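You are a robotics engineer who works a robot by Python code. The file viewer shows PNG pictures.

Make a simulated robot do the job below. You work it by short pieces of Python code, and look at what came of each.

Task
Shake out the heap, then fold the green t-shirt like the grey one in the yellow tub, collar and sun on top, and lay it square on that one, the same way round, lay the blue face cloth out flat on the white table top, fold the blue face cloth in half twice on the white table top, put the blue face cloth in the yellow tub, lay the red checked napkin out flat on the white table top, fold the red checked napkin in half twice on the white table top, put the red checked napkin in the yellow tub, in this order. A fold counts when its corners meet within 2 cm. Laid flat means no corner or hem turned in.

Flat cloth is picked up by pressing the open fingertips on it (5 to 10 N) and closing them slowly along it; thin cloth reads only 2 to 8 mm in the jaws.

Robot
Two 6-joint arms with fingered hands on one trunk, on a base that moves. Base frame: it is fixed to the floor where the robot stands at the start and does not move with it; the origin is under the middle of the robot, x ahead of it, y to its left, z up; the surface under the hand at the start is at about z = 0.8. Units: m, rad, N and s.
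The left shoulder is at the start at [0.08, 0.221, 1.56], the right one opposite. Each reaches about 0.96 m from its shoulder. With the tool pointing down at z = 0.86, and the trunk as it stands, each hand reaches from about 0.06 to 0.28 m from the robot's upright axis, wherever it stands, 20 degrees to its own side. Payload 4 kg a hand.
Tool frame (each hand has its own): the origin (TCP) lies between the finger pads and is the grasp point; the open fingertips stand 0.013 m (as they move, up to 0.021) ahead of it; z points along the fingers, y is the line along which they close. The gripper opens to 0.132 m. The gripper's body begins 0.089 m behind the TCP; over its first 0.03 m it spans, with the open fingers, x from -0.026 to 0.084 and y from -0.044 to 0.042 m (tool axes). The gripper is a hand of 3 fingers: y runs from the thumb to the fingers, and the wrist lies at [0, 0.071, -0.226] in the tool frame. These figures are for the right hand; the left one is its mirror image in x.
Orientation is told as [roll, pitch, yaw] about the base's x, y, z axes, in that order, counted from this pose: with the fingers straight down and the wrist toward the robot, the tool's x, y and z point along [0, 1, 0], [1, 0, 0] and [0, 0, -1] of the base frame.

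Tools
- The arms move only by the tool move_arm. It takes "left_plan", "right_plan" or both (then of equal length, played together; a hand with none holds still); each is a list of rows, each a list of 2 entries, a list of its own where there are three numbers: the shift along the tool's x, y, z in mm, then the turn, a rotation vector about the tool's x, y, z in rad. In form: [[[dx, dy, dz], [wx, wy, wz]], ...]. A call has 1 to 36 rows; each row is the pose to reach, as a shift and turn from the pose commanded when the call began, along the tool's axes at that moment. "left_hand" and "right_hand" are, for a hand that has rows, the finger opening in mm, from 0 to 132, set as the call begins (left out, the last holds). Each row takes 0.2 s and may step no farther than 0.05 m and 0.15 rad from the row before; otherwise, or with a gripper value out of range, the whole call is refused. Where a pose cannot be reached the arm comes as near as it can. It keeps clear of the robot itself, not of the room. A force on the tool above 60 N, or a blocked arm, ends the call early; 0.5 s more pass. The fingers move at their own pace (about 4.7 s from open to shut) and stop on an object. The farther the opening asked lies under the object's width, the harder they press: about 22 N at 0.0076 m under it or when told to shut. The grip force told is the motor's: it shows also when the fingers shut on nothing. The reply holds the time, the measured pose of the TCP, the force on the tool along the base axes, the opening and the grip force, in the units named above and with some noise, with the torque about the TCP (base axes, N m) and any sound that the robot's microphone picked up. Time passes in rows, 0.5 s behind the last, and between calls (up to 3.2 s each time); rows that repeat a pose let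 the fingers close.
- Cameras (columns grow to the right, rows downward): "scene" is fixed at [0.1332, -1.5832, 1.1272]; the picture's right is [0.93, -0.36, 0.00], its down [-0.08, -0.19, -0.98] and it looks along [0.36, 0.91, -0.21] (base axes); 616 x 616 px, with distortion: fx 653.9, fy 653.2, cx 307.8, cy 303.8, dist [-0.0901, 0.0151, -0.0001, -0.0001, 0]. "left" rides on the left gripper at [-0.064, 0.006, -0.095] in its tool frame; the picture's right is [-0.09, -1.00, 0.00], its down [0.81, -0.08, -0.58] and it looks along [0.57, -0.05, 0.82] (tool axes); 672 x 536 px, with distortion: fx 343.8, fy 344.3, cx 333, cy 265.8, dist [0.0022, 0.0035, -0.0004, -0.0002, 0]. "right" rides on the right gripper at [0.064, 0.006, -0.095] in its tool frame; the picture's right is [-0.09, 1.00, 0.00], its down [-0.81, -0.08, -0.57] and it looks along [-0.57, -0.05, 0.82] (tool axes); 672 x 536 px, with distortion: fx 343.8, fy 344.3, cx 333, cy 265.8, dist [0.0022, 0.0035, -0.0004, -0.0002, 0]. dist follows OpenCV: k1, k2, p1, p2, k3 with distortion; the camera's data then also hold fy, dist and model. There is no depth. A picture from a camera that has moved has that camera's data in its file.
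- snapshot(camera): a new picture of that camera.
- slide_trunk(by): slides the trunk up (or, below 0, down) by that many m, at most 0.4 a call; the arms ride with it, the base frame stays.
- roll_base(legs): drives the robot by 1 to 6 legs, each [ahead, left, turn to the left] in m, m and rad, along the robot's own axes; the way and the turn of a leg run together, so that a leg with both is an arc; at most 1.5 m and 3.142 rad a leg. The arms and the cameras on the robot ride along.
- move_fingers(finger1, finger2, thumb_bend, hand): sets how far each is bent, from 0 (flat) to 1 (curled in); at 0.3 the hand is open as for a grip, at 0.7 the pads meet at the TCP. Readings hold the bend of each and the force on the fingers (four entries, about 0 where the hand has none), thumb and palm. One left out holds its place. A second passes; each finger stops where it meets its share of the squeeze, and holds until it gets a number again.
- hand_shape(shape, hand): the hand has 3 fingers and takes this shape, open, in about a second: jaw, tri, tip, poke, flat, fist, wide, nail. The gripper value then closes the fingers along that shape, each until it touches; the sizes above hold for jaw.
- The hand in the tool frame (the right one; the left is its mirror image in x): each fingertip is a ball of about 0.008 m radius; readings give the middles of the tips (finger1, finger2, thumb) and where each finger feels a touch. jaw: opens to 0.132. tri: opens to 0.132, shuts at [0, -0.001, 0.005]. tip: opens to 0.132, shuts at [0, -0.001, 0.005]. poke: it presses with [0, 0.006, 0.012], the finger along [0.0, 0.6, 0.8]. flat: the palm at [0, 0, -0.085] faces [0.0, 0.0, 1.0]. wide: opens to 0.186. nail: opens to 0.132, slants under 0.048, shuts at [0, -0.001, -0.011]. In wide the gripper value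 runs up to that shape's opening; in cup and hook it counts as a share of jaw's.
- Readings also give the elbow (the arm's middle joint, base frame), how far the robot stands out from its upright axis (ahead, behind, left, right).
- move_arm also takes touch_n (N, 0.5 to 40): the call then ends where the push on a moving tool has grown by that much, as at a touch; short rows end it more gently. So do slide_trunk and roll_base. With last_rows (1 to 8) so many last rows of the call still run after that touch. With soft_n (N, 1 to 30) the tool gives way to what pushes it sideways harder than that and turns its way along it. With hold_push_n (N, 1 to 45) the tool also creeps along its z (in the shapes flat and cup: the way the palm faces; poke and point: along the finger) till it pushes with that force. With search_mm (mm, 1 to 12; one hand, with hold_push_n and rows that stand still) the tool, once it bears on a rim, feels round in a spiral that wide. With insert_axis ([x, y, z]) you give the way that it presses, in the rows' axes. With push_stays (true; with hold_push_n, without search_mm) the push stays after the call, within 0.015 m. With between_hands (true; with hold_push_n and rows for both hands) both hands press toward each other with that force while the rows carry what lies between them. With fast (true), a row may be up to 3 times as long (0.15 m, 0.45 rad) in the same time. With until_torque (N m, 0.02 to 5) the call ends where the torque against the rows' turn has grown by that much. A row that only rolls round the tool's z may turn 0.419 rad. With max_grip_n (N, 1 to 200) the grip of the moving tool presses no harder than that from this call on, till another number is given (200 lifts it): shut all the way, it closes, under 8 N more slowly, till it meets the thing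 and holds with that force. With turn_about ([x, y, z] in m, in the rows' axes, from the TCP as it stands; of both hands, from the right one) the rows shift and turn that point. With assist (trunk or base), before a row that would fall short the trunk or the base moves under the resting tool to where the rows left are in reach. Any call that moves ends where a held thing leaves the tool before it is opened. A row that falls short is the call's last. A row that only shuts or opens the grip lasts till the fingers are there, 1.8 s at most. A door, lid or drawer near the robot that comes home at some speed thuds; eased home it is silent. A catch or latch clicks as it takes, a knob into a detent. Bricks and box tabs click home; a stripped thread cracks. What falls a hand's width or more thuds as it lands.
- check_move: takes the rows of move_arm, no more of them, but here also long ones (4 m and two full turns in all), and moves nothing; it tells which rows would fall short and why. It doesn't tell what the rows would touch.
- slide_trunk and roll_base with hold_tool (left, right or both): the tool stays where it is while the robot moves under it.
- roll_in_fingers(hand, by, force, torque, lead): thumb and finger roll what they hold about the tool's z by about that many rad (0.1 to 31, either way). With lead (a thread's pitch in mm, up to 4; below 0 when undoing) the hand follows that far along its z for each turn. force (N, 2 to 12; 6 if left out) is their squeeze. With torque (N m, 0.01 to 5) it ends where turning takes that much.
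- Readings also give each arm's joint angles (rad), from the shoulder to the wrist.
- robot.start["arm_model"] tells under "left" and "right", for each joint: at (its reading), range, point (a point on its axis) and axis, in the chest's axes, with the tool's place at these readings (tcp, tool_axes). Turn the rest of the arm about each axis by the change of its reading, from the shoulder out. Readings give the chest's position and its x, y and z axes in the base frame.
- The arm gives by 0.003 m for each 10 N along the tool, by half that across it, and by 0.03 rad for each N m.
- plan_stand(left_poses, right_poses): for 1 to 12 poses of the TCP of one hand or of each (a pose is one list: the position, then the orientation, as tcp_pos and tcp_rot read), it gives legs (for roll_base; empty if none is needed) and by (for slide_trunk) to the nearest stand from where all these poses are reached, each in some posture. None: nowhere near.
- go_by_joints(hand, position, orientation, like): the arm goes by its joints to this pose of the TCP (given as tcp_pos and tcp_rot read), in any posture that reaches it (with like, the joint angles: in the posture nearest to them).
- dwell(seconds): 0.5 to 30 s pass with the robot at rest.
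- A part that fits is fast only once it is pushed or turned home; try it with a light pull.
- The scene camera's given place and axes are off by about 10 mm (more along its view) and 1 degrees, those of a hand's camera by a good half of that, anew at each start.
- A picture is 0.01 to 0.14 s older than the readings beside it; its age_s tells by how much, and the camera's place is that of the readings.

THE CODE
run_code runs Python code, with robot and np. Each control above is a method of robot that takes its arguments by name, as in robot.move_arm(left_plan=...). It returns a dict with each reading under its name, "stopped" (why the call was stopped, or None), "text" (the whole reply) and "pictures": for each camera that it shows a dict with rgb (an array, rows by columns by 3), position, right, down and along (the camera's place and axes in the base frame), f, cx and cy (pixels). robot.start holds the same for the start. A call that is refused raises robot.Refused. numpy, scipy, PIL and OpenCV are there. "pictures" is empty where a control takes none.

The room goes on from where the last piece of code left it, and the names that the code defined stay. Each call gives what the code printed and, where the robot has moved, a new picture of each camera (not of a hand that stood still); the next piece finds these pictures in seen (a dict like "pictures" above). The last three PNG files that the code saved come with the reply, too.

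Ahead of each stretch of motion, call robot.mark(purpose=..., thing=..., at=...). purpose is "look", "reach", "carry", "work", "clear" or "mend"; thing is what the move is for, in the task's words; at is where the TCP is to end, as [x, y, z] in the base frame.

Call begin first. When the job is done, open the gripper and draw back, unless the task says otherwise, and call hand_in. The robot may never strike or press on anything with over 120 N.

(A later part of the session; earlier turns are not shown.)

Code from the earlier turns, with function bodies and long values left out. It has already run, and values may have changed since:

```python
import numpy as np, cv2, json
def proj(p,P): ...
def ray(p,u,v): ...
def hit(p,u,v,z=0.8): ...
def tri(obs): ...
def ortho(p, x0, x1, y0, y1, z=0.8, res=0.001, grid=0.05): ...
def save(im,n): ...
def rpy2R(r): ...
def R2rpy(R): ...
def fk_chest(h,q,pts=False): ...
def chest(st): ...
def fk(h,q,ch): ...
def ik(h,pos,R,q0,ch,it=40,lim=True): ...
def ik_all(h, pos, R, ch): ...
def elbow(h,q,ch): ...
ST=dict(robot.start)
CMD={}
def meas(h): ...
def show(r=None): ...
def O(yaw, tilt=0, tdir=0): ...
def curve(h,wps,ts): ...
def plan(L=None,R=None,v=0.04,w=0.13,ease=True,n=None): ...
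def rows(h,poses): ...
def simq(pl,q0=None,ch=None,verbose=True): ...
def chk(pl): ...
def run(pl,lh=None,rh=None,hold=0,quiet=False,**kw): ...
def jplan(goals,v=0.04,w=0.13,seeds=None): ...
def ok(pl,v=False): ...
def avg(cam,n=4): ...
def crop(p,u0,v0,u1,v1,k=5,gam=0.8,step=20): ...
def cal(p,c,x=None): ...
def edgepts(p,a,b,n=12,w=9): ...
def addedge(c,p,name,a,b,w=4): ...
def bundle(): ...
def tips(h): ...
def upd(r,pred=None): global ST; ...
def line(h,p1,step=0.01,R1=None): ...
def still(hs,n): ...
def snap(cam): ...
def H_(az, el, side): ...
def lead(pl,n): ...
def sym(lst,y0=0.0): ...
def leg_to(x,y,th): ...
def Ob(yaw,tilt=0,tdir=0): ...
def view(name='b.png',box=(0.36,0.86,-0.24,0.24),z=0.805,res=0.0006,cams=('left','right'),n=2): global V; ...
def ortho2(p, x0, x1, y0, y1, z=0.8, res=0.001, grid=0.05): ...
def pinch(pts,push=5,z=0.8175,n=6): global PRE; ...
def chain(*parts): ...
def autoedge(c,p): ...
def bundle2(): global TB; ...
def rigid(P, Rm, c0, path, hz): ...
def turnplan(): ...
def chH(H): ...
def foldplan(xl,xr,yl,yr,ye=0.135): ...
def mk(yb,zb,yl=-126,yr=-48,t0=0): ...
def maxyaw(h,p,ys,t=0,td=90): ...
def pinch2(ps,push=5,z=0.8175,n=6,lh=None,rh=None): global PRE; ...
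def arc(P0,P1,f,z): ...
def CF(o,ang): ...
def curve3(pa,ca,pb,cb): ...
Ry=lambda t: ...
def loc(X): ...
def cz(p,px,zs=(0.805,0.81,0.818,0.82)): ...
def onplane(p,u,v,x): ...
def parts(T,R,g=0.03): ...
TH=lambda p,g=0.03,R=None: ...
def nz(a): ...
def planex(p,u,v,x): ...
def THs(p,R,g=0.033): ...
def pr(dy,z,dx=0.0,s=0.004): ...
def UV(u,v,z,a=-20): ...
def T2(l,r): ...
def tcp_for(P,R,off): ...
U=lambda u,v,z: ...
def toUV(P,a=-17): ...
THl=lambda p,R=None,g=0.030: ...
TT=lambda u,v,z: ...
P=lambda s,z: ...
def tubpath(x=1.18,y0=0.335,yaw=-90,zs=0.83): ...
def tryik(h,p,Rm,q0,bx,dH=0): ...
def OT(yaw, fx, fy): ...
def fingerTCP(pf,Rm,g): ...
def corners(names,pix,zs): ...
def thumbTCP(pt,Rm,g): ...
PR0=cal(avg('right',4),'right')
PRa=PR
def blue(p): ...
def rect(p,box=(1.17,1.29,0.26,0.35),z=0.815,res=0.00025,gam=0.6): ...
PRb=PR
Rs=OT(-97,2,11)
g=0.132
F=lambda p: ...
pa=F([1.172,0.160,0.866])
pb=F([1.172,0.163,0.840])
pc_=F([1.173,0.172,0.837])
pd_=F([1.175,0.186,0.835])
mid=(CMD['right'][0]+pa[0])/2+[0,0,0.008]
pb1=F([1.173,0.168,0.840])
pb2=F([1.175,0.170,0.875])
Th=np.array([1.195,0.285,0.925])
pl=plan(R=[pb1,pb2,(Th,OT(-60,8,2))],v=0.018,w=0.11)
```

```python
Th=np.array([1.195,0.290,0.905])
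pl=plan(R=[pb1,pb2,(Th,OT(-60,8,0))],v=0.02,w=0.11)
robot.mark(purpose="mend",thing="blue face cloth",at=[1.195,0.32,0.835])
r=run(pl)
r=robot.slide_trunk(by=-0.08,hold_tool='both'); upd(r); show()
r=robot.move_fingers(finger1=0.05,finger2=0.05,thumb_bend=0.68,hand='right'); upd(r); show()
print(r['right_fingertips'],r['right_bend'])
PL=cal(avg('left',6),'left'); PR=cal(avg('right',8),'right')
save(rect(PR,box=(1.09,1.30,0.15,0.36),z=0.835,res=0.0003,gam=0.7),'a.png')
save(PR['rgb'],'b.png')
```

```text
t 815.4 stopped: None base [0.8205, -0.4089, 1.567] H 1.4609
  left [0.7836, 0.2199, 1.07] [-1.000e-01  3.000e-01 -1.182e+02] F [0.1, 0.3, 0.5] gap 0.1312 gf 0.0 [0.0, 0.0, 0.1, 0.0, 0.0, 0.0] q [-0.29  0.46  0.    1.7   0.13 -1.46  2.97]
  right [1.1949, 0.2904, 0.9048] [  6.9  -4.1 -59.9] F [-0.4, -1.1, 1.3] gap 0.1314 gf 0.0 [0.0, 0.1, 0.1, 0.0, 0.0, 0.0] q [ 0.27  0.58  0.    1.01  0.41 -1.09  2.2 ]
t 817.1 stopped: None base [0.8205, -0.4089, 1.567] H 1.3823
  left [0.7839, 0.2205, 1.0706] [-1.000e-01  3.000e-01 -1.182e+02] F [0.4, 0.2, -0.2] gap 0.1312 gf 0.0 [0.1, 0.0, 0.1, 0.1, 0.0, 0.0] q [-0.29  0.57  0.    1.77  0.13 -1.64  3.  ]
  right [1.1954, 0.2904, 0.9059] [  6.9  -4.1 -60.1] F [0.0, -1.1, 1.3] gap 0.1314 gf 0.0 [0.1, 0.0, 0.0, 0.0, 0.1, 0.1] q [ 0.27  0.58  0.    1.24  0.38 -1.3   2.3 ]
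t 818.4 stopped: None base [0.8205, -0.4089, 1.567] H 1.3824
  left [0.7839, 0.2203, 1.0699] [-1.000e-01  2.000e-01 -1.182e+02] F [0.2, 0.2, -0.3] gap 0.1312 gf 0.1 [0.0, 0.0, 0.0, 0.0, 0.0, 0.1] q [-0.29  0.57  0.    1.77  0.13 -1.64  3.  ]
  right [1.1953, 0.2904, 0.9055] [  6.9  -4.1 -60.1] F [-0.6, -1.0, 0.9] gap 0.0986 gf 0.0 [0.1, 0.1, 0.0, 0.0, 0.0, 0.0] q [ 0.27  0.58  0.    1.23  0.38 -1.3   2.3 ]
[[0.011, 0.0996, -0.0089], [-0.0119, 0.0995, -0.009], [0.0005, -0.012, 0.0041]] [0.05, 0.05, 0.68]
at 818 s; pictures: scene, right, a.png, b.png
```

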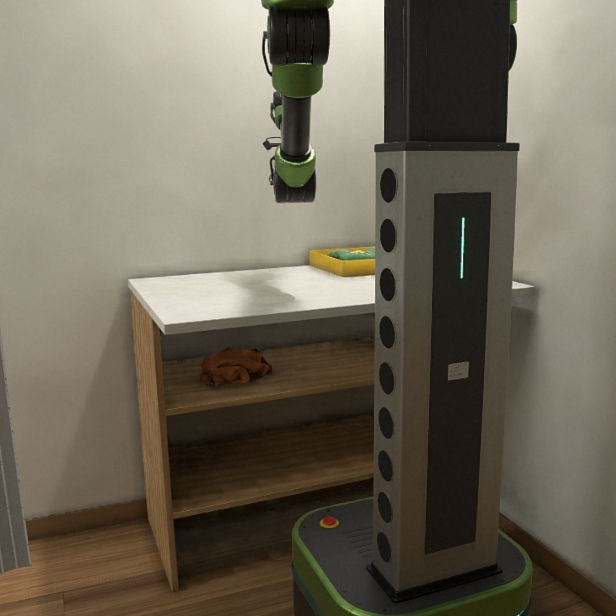

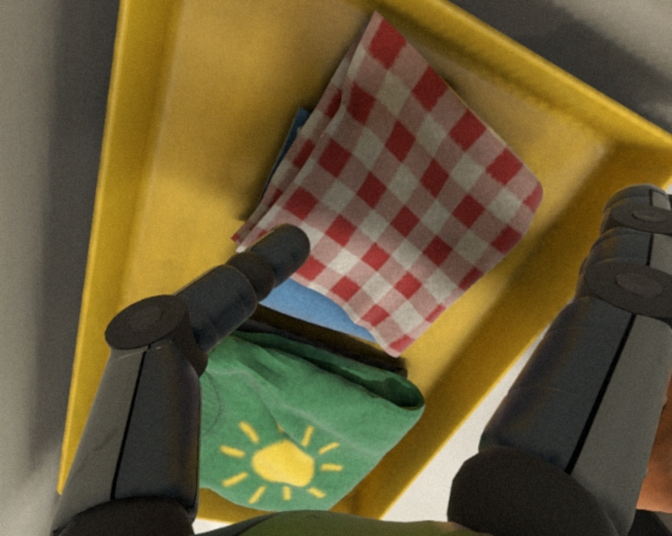

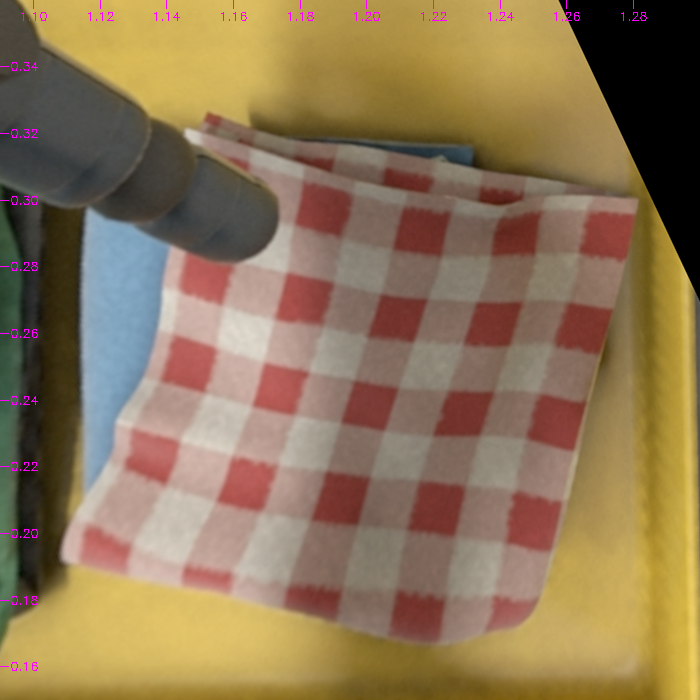

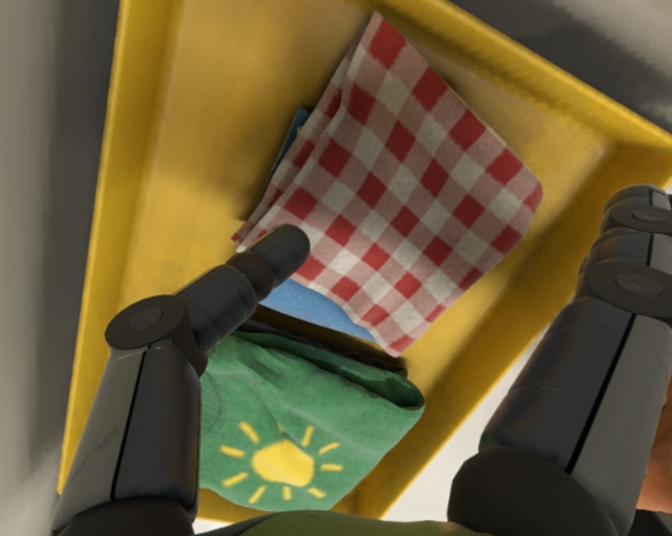

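```python
T_,R_=CMD['right']
def toolhit(p,u,v,x):
    d=np.array(p['along'])+np.array(p['right'])*(u-p['cx'])/p['f']+np.array(p['down'])*(v-p['cy'])/p['f']
    o=R_.T@(np.array(p['position'])-T_);d=R_.T@d
    return o+d*(x-o[0])/d[0]
for n,u,v,x in [('tip',288,245,0),('j2',252,278,0),('knuck',148,322,0.012),('knuck_out',106,335,0.012),('prox_out',55,520,0.005)]:
    print(n,toolhit(PR,u,v,x).round(4))
TH=np.array([0.0005,-0.012,0.0041])
Rq=OT(-58,8,-8)
tq=lambda p,Rm=None:(np.array(p)-(Rq if Rm is None else Rm)@TH,Rq if Rm is None else Rm)
T,_=tq([1.183,0.327,0.829])
for n,v in [('knuck',toolhit(PR,148,322,0.012)*[0,1,1]),('body',[0,-0.046,-0.138]),('body2',[0.028,-0.046,-0.138]),('cam',[0.084,0.006,-0.10]),('wrist',[0,0.071,-0.226]),('f1',[0.011,0.0996,-0.009]),('f2',[-0.012,0.0996,-0.009])]:
    print(n,(T+Rq@np.array(v)).round(3))
print('rim',[hit(PR,u,v,0.853).round(3).tolist() for u,v in [(118,20),(103,150),(90,270),(125,20),(110,150)]])
print(ok(plan(R=[tq([1.183,0.327,0.86]),tq([1.183,0.327,0.829])],v=0.015),True))
```

```text
tip [ 0.     -0.0133  0.0049]
j2 [ 0.     -0.0234 -0.0146]
knuck [ 0.012  -0.0402 -0.0461]
knuck_out [ 0.012  -0.0488 -0.0495]
prox_out [ 0.005  -0.0413 -0.0844]
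knuck [1.161 0.357 0.873]
body [1.145 0.375 0.962]
body2 [1.169 0.39  0.963]
cam [1.248 0.371 0.938]
wrist [1.194 0.289 1.07 ]
f1 [1.248 0.241 0.864]
f2 [1.228 0.229 0.863]
rim [[1.232, 0.391, 0.853], [1.18, 0.389, 0.853], [1.115, 0.387, 0.853], [1.233, 0.388, 0.853], [1.181, 0.386, 0.853]]
right 7 rows err 0.0001 0.000 elbow z 1.10 jump 0.18 qmin [ 0.23  0.62  0.    0.52  0.36 -1.27  2.2 ] qmax [ 0.26  0.87  0.    1.15  0.38 -1.02  2.29]
True
at 818 s; pictures: scene
```

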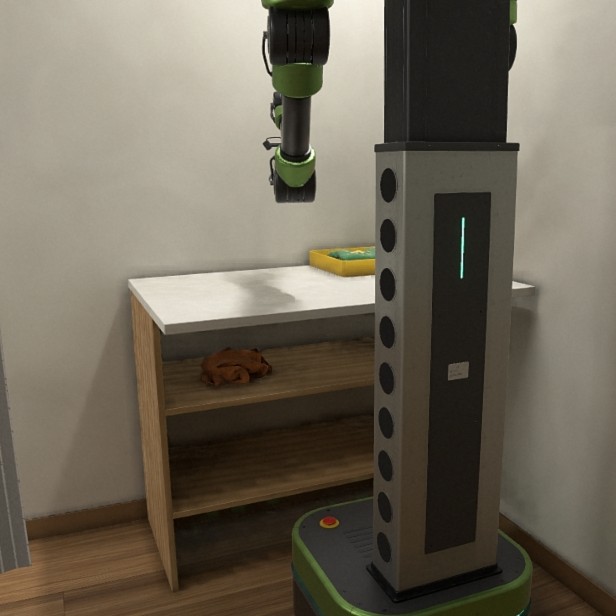

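```python
Rq=OT(-58,11,-4)
T,_=tq([1.185,0.326,0.829])
print((T+Rq@np.array([0.028,-0.046,-0.138])).round(3),(T+Rq@np.array([0.084,0.006,-0.10])).round(3),(T+Rq@np.array([-0.012,0.0996,-0.009])).round(3))
r=run(plan(R=[tq([1.185,0.326,0.862]),tq([1.185,0.326,0.829])],v=0.015))
print(r['right_fingertips'])
PL=cal(avg('left',6),'left'); PR=cal(avg('right',12),'right')
save(crop(PR,220,90,440,340,4,0.55),'a.png')
```

```text
[1.163 0.379 0.966] [1.244 0.363 0.944] [1.229 0.226 0.858]
t 820.3 stopped: None base [0.8205, -0.4089, 1.567] H 1.3824
  left [0.7839, 0.2203, 1.0698] [-1.000e-01  2.000e-01 -1.182e+02] F [0.4, 0.3, -0.2] gap 0.1312 gf 0.1 [0.0, 0.0, 0.0, 0.0, 0.0, 0.0] q [-0.29  0.57  0.    1.77  0.13 -1.64  3.  ]
  right [1.1899, 0.3161, 0.8344] [  7.3  -9.3 -58.6] F [-0.4, -1.7, 1.2] gap 0.0976 gf 0.0 [0.0, 0.0, 0.0, 0.0, 0.0, 0.0] q [ 0.22  0.73  0.    0.78  0.34 -1.06  2.22]
[[0.011, 0.0996, -0.0089], [-0.0119, 0.0995, -0.009], [0.0, -0.0117, 0.0043]]
at 820 s; pictures: scene, right, a.png
```

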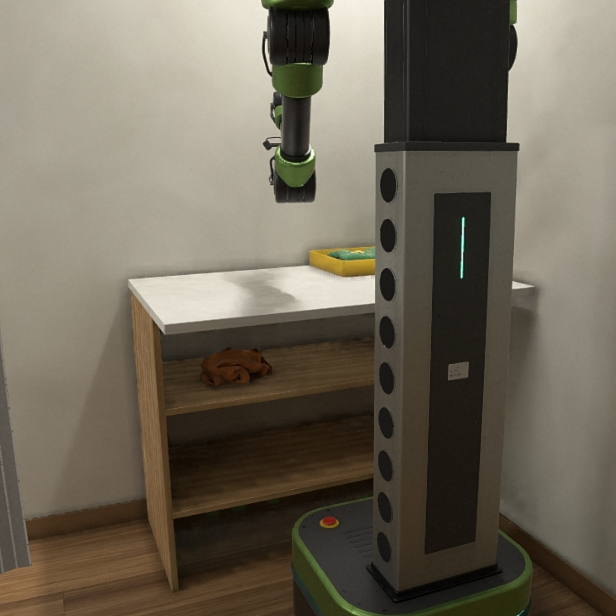

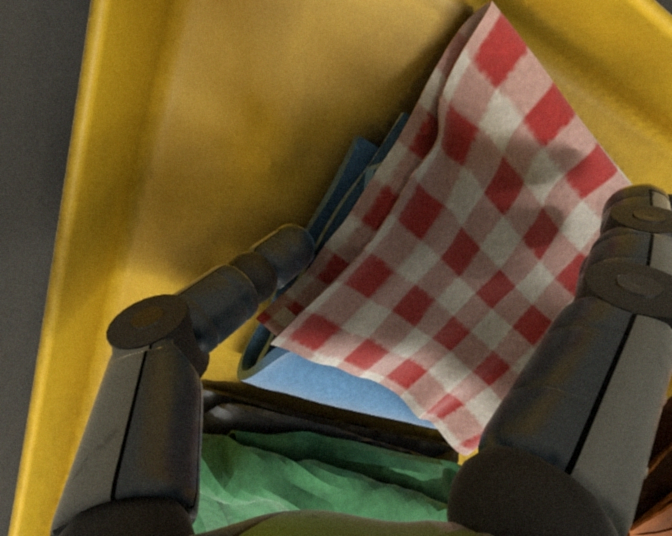

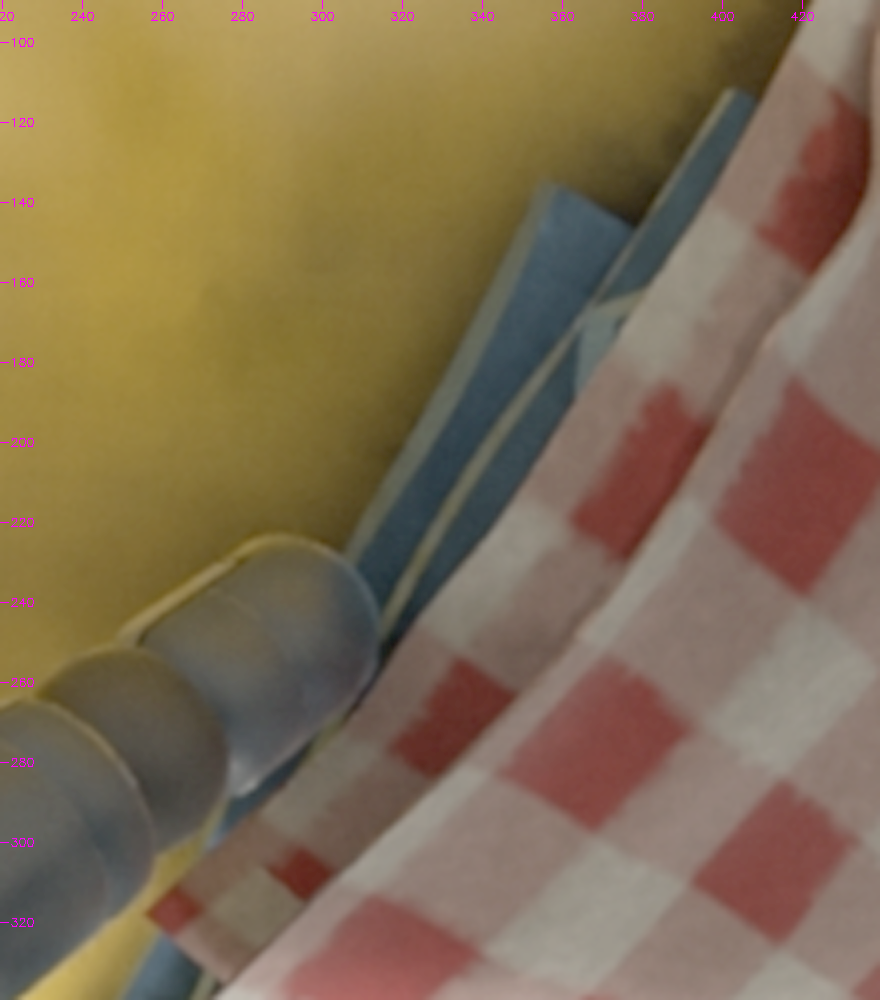

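```python
save(crop(PR,225,280,335,400,9,0.55,10),'a.png')
for n,a,b in [('B',(332.5,140.5),(356,135)),('C',(329,167.5),(367,167)),('A',(370,139.5),(403,111.5))]:
    X,e=tri([(PRb,*a),(PR,*b)]+([(PRa,335.5,151)] if n=='B' else [(PRa,334.5,175)] if n=='C' else []));print(n,X.round(4),np.round(np.linalg.norm(e),1))
print(PR['position'])
```

```text
B [1.2299 0.3172 0.8094] 1.0
C [1.2219 0.3136 0.8299] 1.4
A [1.2439 0.3083 0.8219] 0.4
[1.2300846  0.35070766 0.94896861]
at 820 s; pictures: a.png
```

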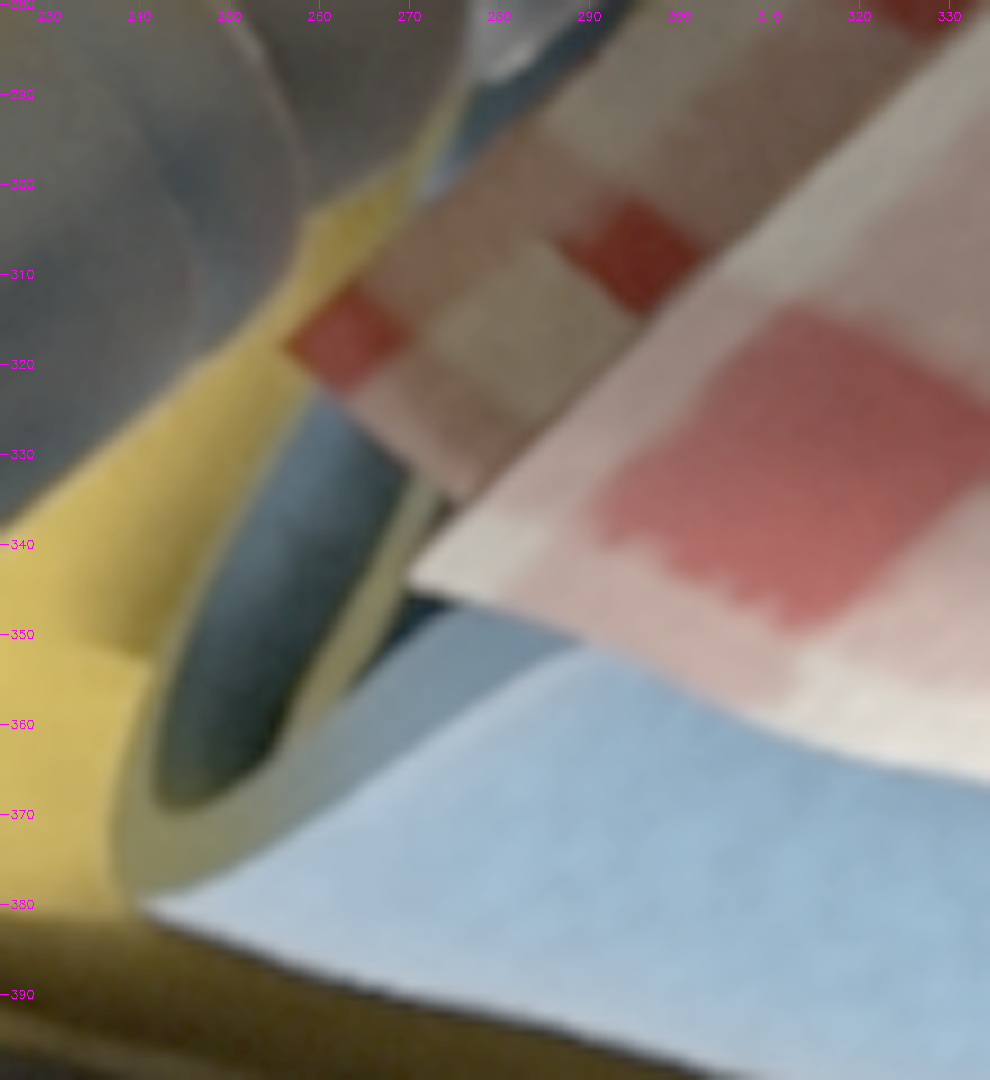

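```python
S0=PR
r=run(plan(R=[tq([1.185,0.318,0.8295]),tq([1.185,0.310,0.833]),tq([1.185,0.304,0.842])],v=0.006))
PL=cal(avg('left',6),'left'); PR=cal(avg('right',12),'right')
save(crop(PR,190,90,440,400,3,0.55),'a.png')
save(crop(PL,440,310,560,420,8,0.7),'l.png')
```

```text
t 822.2 stopped: None base [0.8205, -0.4089, 1.567] H 1.3824
  left [0.7839, 0.2203, 1.0698] [-1.000e-01  2.000e-01 -1.182e+02] F [0.2, 0.1, -0.1] gap 0.1312 gf 0.0 [0.0, 0.0, 0.1, 0.1, 0.0, 0.0] q [-0.29  0.57  0.    1.77  0.13 -1.64  3.  ]
  right [1.1898, 0.294, 0.8475] [  7.4  -9.3 -58.6] F [0.1, -0.3, 0.8] gap 0.0976 gf 0.1 [0.0, 0.0, 0.0, 0.0, 0.0, 0.0] q [ 0.23  0.63  0.    1.    0.32 -1.17  2.25]
at 822 s; pictures: scene, right, a.png, l.png
```

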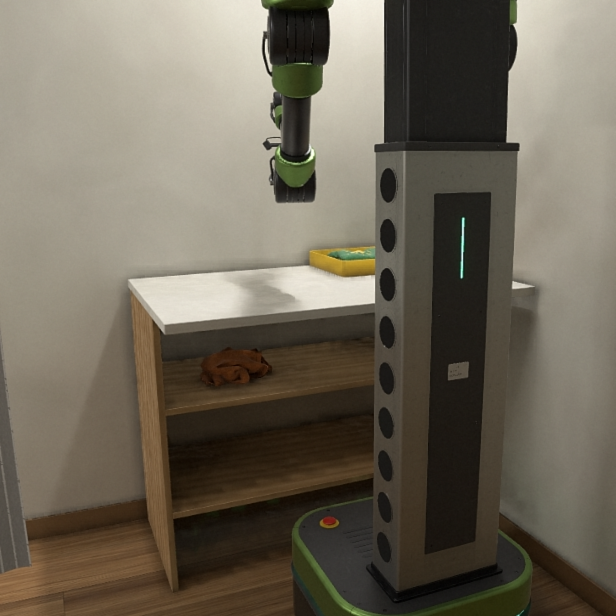

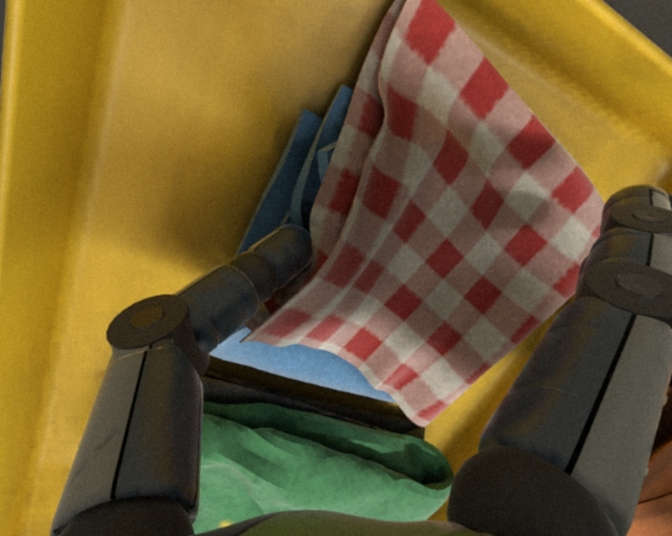

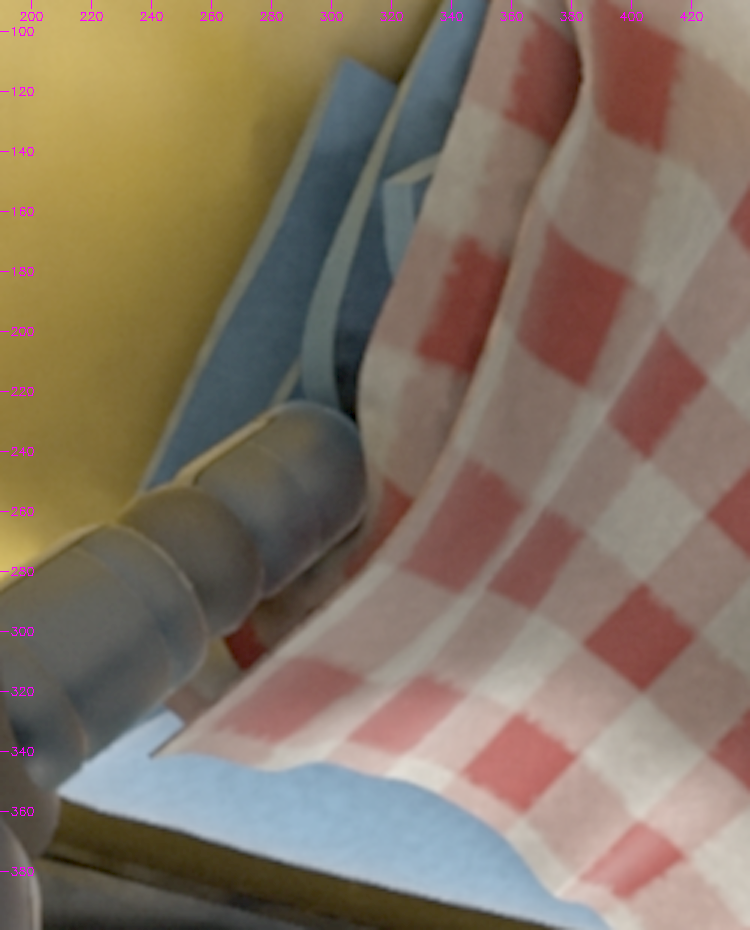

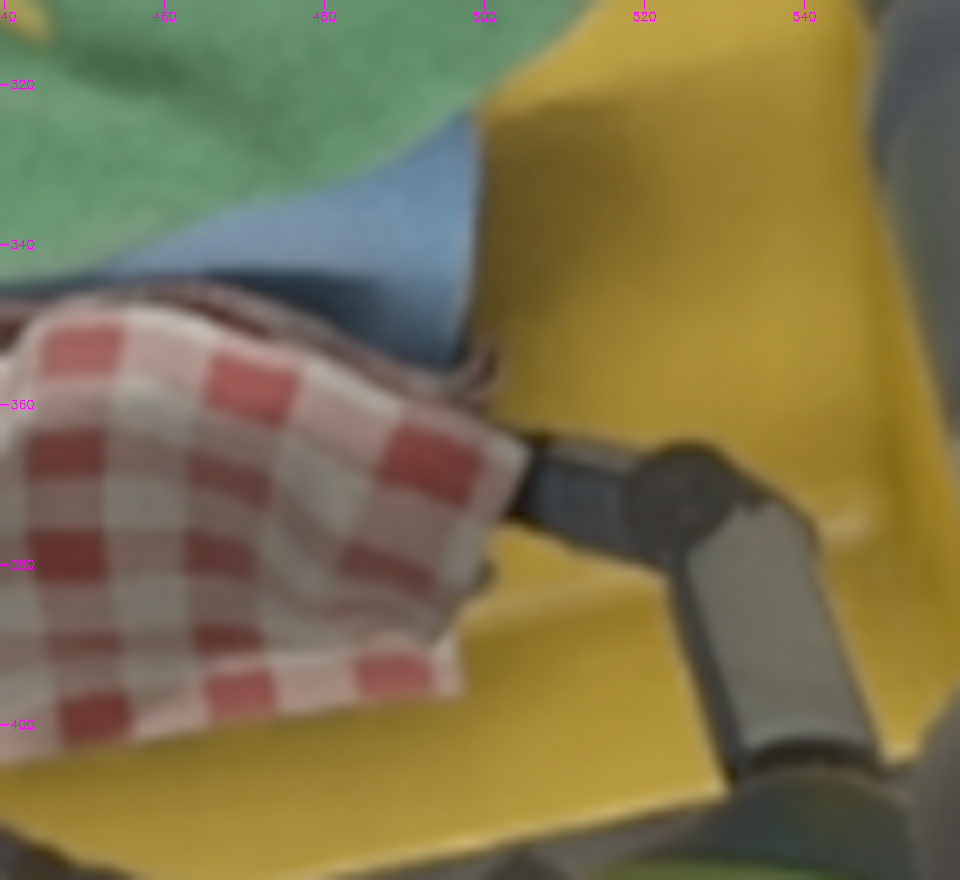

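```python
S1_=PR
r=run(plan(R=[tq([1.185,0.3035,0.856])],v=0.005))
PL=cal(avg('left',6),'left'); PR=cal(avg('right',12),'right')
save(crop(PR,190,60,440,380,3,0.55),'a.png')
save(crop(PL,440,310,560,420,8,0.7),'l.png')
```

```text
t 823.5 stopped: None base [0.8205, -0.4089, 1.567] H 1.3824
  left [0.7839, 0.2203, 1.0698] [-1.000e-01  2.000e-01 -1.182e+02] F [0.4, 0.3, -0.3] gap 0.1312 gf 0.0 [0.1, 0.0, 0.0, 0.0, 0.0, 0.0] q [-0.29  0.57  0.    1.77  0.13 -1.64  3.  ]
  right [1.1899, 0.2935, 0.8618] [  7.3  -9.3 -58.7] F [-1.1, -0.7, 1.1] gap 0.0976 gf 0.0 [0.0, 0.1, 0.0, 0.0, 0.0, 0.0] q [ 0.23  0.63  0.    1.04  0.32 -1.21  2.26]
at 824 s; pictures: scene, right, a.png, l.png
```

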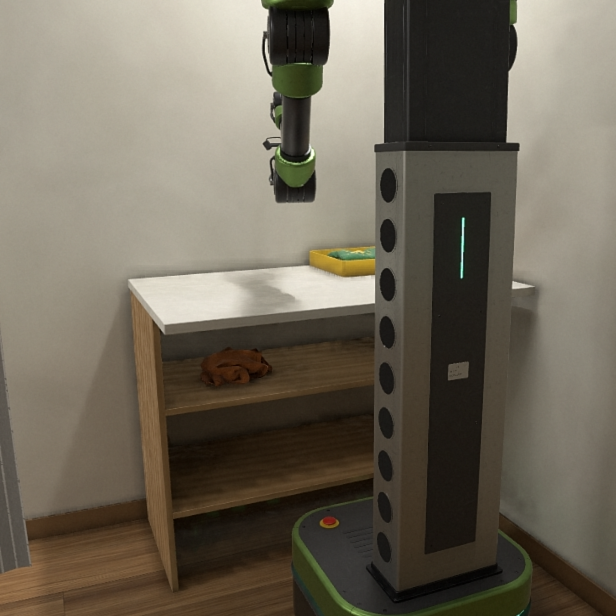

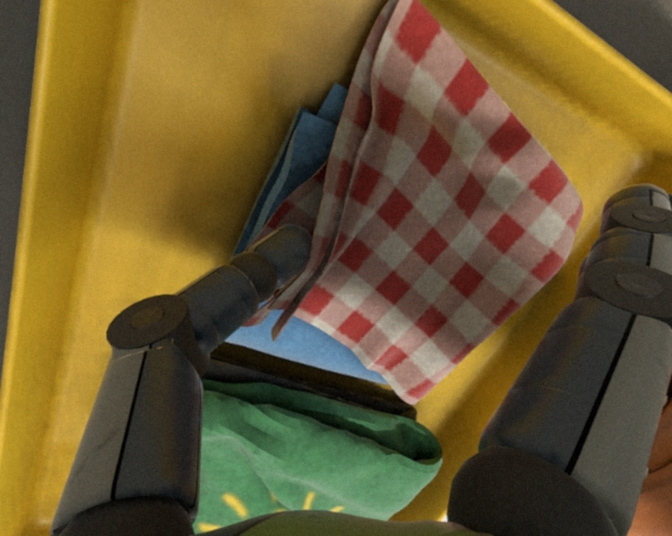

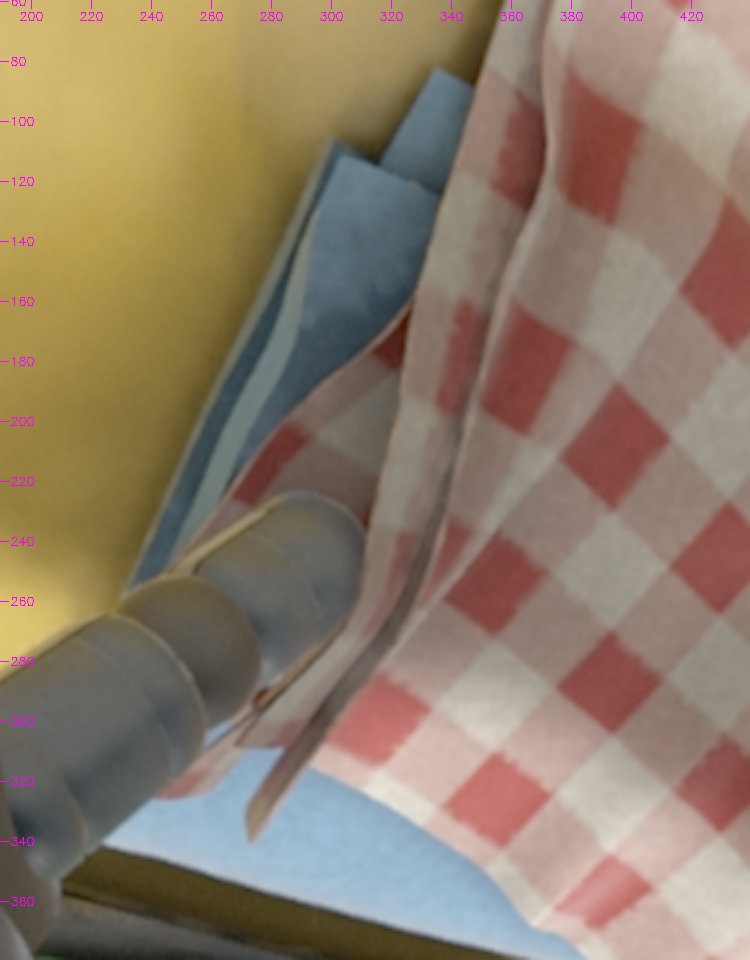

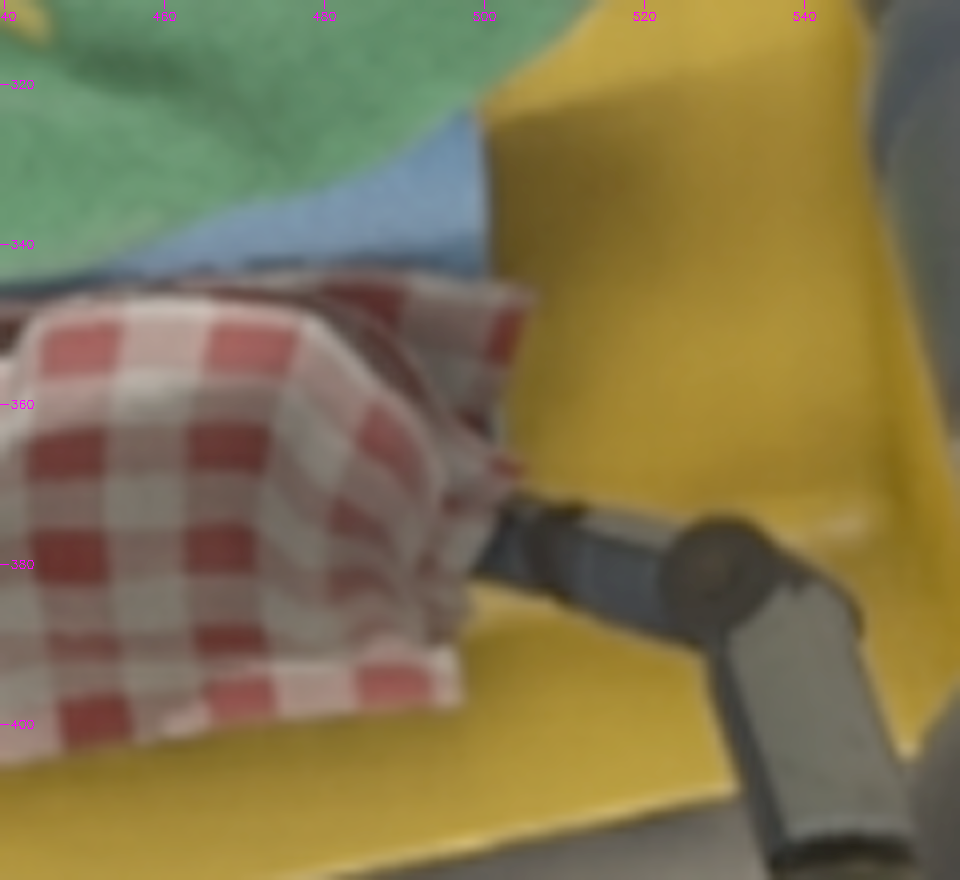

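```python
S2_=PR; S2L=PL
B_=hit(PR,300,107,0.8094); A_=hit(PR,335,82,0.820)
print('B',B_.round(4),'A',A_.round(4),[hit(PR,335,82,z).round(4) for z in (0.815,0.822)])
for z in (0.82,0.825,0.83):
    C_=hit(PR,302.5,111,z);print('C',C_.round(4),'A-C',round(1e3*np.linalg.norm((A_-C_)[:2]),1),'B-C',round(1e3*np.linalg.norm((B_-C_)[:2]),1),'A-B',round(1e3*np.linalg.norm((A_-B_)[:2]),1))
print('L1 corner',[hit(PL,506,345.5,z).round(4) for z in (0.825,0.83,0.835)])
save(crop(PR,270,65,370,185,8,0.6,10),'a.png')
```

```text
B [1.2293 0.3159 0.8094] A [1.2439 0.3075 0.82  ] [array([1.2443, 0.3068, 0.815 ]), array([1.2437, 0.3078, 0.822 ])]
C [1.2284 0.3151 0.82  ] A-C 17.3 B-C 1.2 A-B 16.8
C [1.2284 0.3155 0.825 ] A-C 17.4 B-C 0.9 A-B 16.8
C [1.2285 0.3159 0.83  ] A-C 17.6 B-C 0.8 A-B 16.8
L1 corner [array([1.164, 0.326, 0.825]), array([1.1575, 0.3247, 0.83  ]), array([1.151 , 0.3234, 0.835 ])]
at 824 s; pictures: a.png
```

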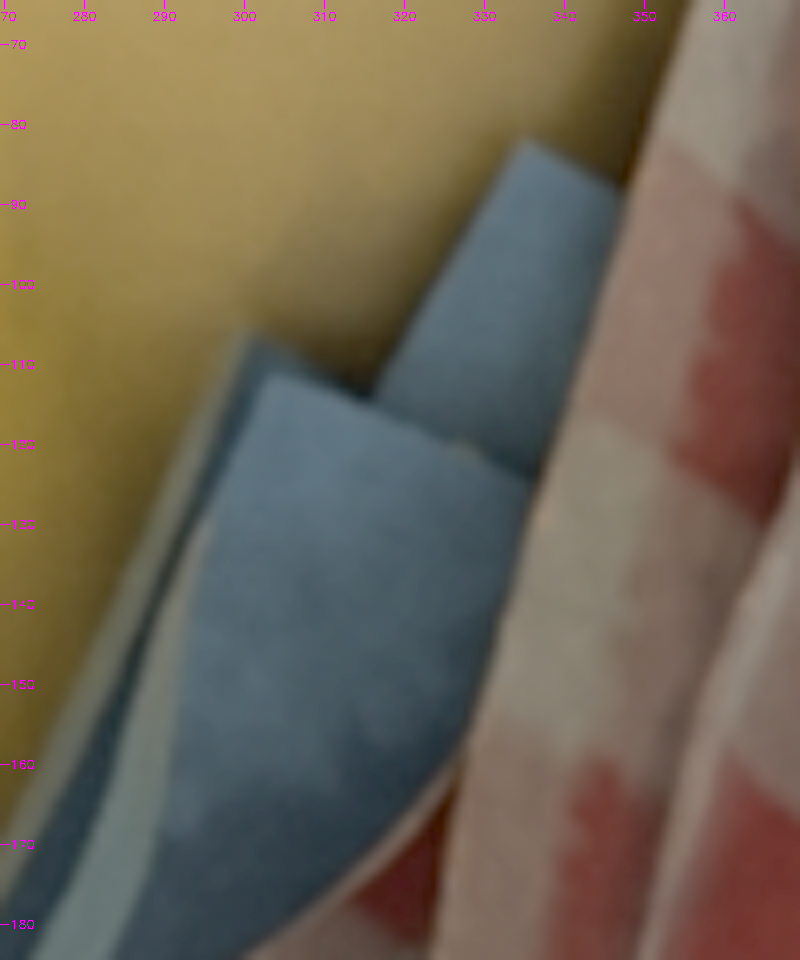

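```python
Rq2=OT(-58,11,-1)
wp=[tq([1.184,0.311,0.852]),tq([1.183,0.320,0.847]),tq([1.183,0.331,0.846],Rq2)]
robot.mark(purpose="clear",thing="red checked napkin",at=[float(x) for x in wp[-1][0]])
r=run(plan(R=wp,v=0.005))
PL=cal(avg('left',8),'left'); PR=cal(avg('right',12),'right')
save(crop(PR,220,80,440,380,3,0.55),'a.png')
save(crop(PL,440,310,560,420,8,0.7),'l.png')
```

```text
t 825.5 stopped: None base [0.8205, -0.4089, 1.567] H 1.3824
  left [0.7839, 0.2203, 1.0698] [-1.000e-01  2.000e-01 -1.182e+02] F [0.3, 0.2, -0.2] gap 0.1312 gf 0.1 [0.0, 0.0, 0.0, 0.0, 0.1, 0.0] q [-0.29  0.57  0.    1.77  0.13 -1.64  3.  ]
  right [1.1879, 0.32, 0.8515] [  8.6  -6.6 -58.4] F [-0.8, -1.1, 1.3] gap 0.0976 gf 0.1 [0.0, 0.0, 0.0, 0.0, 0.0, 0.1] q [ 0.22  0.68  0.    0.91  0.35 -1.09  2.22]
at 826 s; pictures: scene, right, a.png, l.png
```

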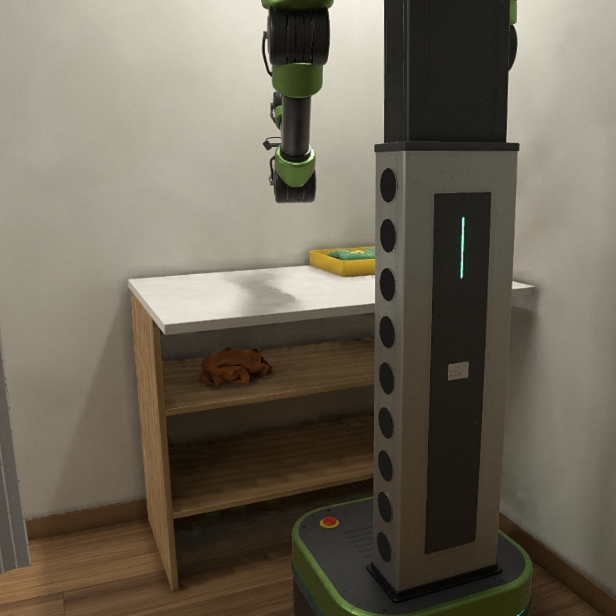

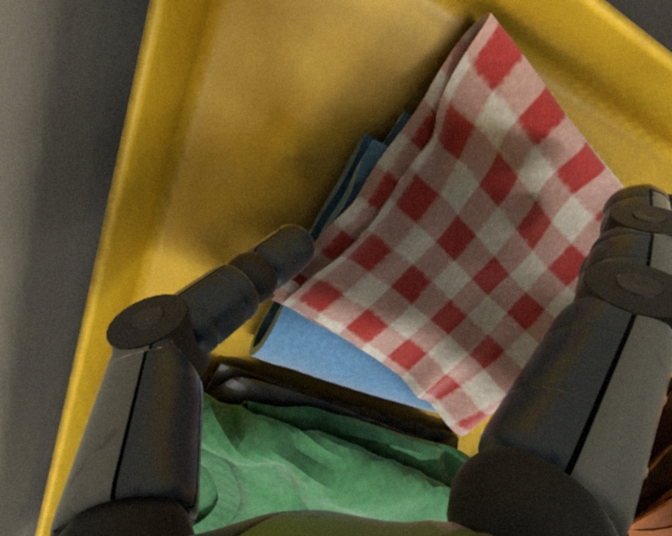

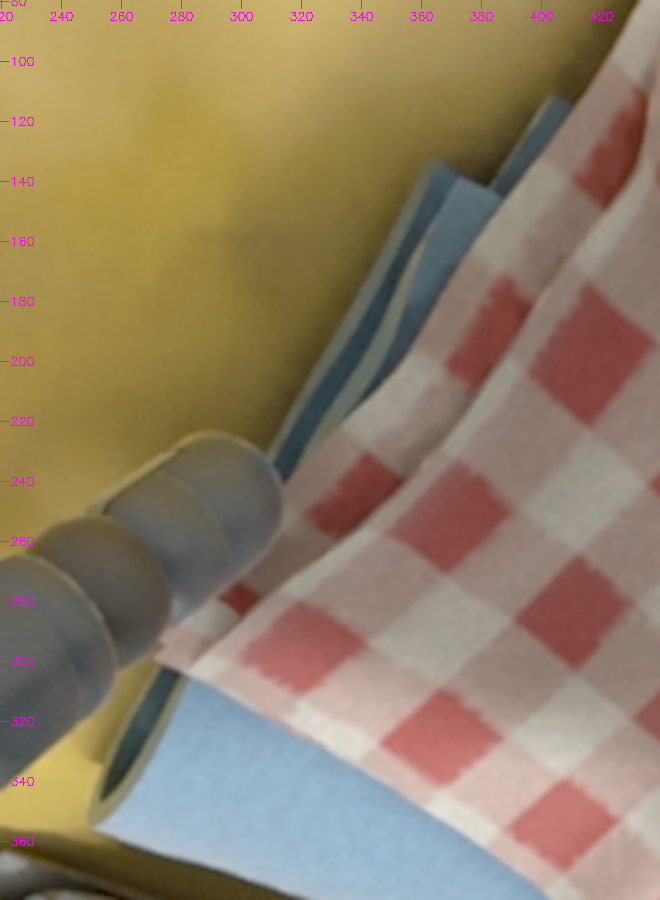

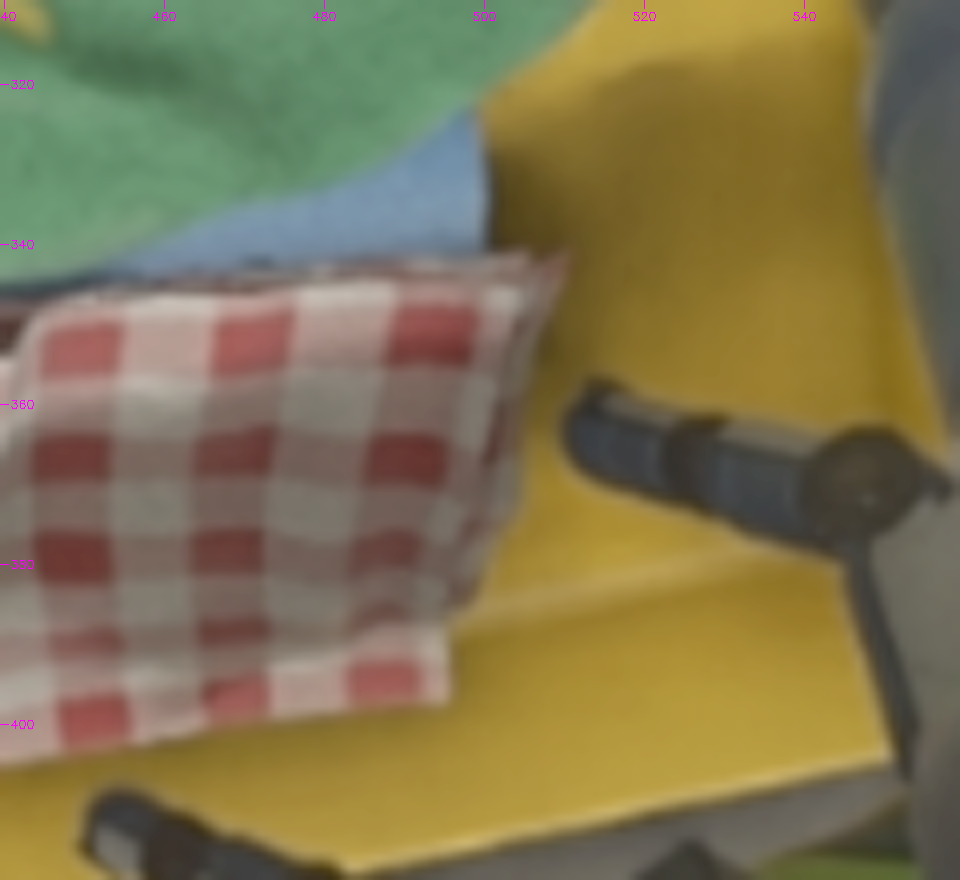

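```python
S3_=PR; S3L=PL
Tn=np.array([1.165,0.292,0.895]); Rn=OT(-58,8,0)
print(parts(Tn,Rn,0.132))
robot.mark(purpose="clear",thing="red checked napkin",at=[float(x) for x in Tn])
r=run(plan(R=[(CMD['right'][0]+[-0.003,-0.004,0.025],OT(-58,10,0)),(Tn,Rn)],n=9),rh=132,hold=3)
PL=cal(avg('left',12),'left'); PR=cal(avg('right',16),'right')
c=proj(PR,np.array([1.152,0.322,0.833]));print(c);u,v=c.astype(int)
save(crop(PR,u-35,v-55,u+55,v+35,11,0.6,10),'a.png')
save(crop(PL,480,330,525,375,20,0.7,5),'l.png')
```

```text
{'thumb': array([1.126, 0.356, 0.886]), 'f1': array([1.215, 0.236, 0.897]), 'f2': array([1.194, 0.223, 0.894]), 'tknuck': array([1.112, 0.367, 0.936]), 'cam': array([1.225, 0.331, 1.004]), 'wrist': array([1.171, 0.232, 1.124])}
t 828.0 stopped: None base [0.8205, -0.4089, 1.567] H 1.3824
  left [0.7838, 0.2204, 1.0698] [-1.000e-01  2.000e-01 -1.182e+02] F [0.3, 0.1, -0.1] gap 0.1312 gf 0.1 [0.1, 0.0, 0.0, 0.0, 0.1, 0.1] q [-0.29  0.57  0.    1.77  0.13 -1.64  3.  ]
  right [1.1647, 0.2922, 0.8954] [  7.2  -4.  -58.1] F [-0.4, -0.5, 0.8] gap 0.1312 gf 0.1 [0.0, 0.0, 0.0, 0.1, 0.0, 0.0] q [ 0.22  0.56  0.    1.24  0.37 -1.27  2.3 ]
[256.52463492 197.13511781]
at 828 s; pictures: scene, right, a.png, l.png
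```

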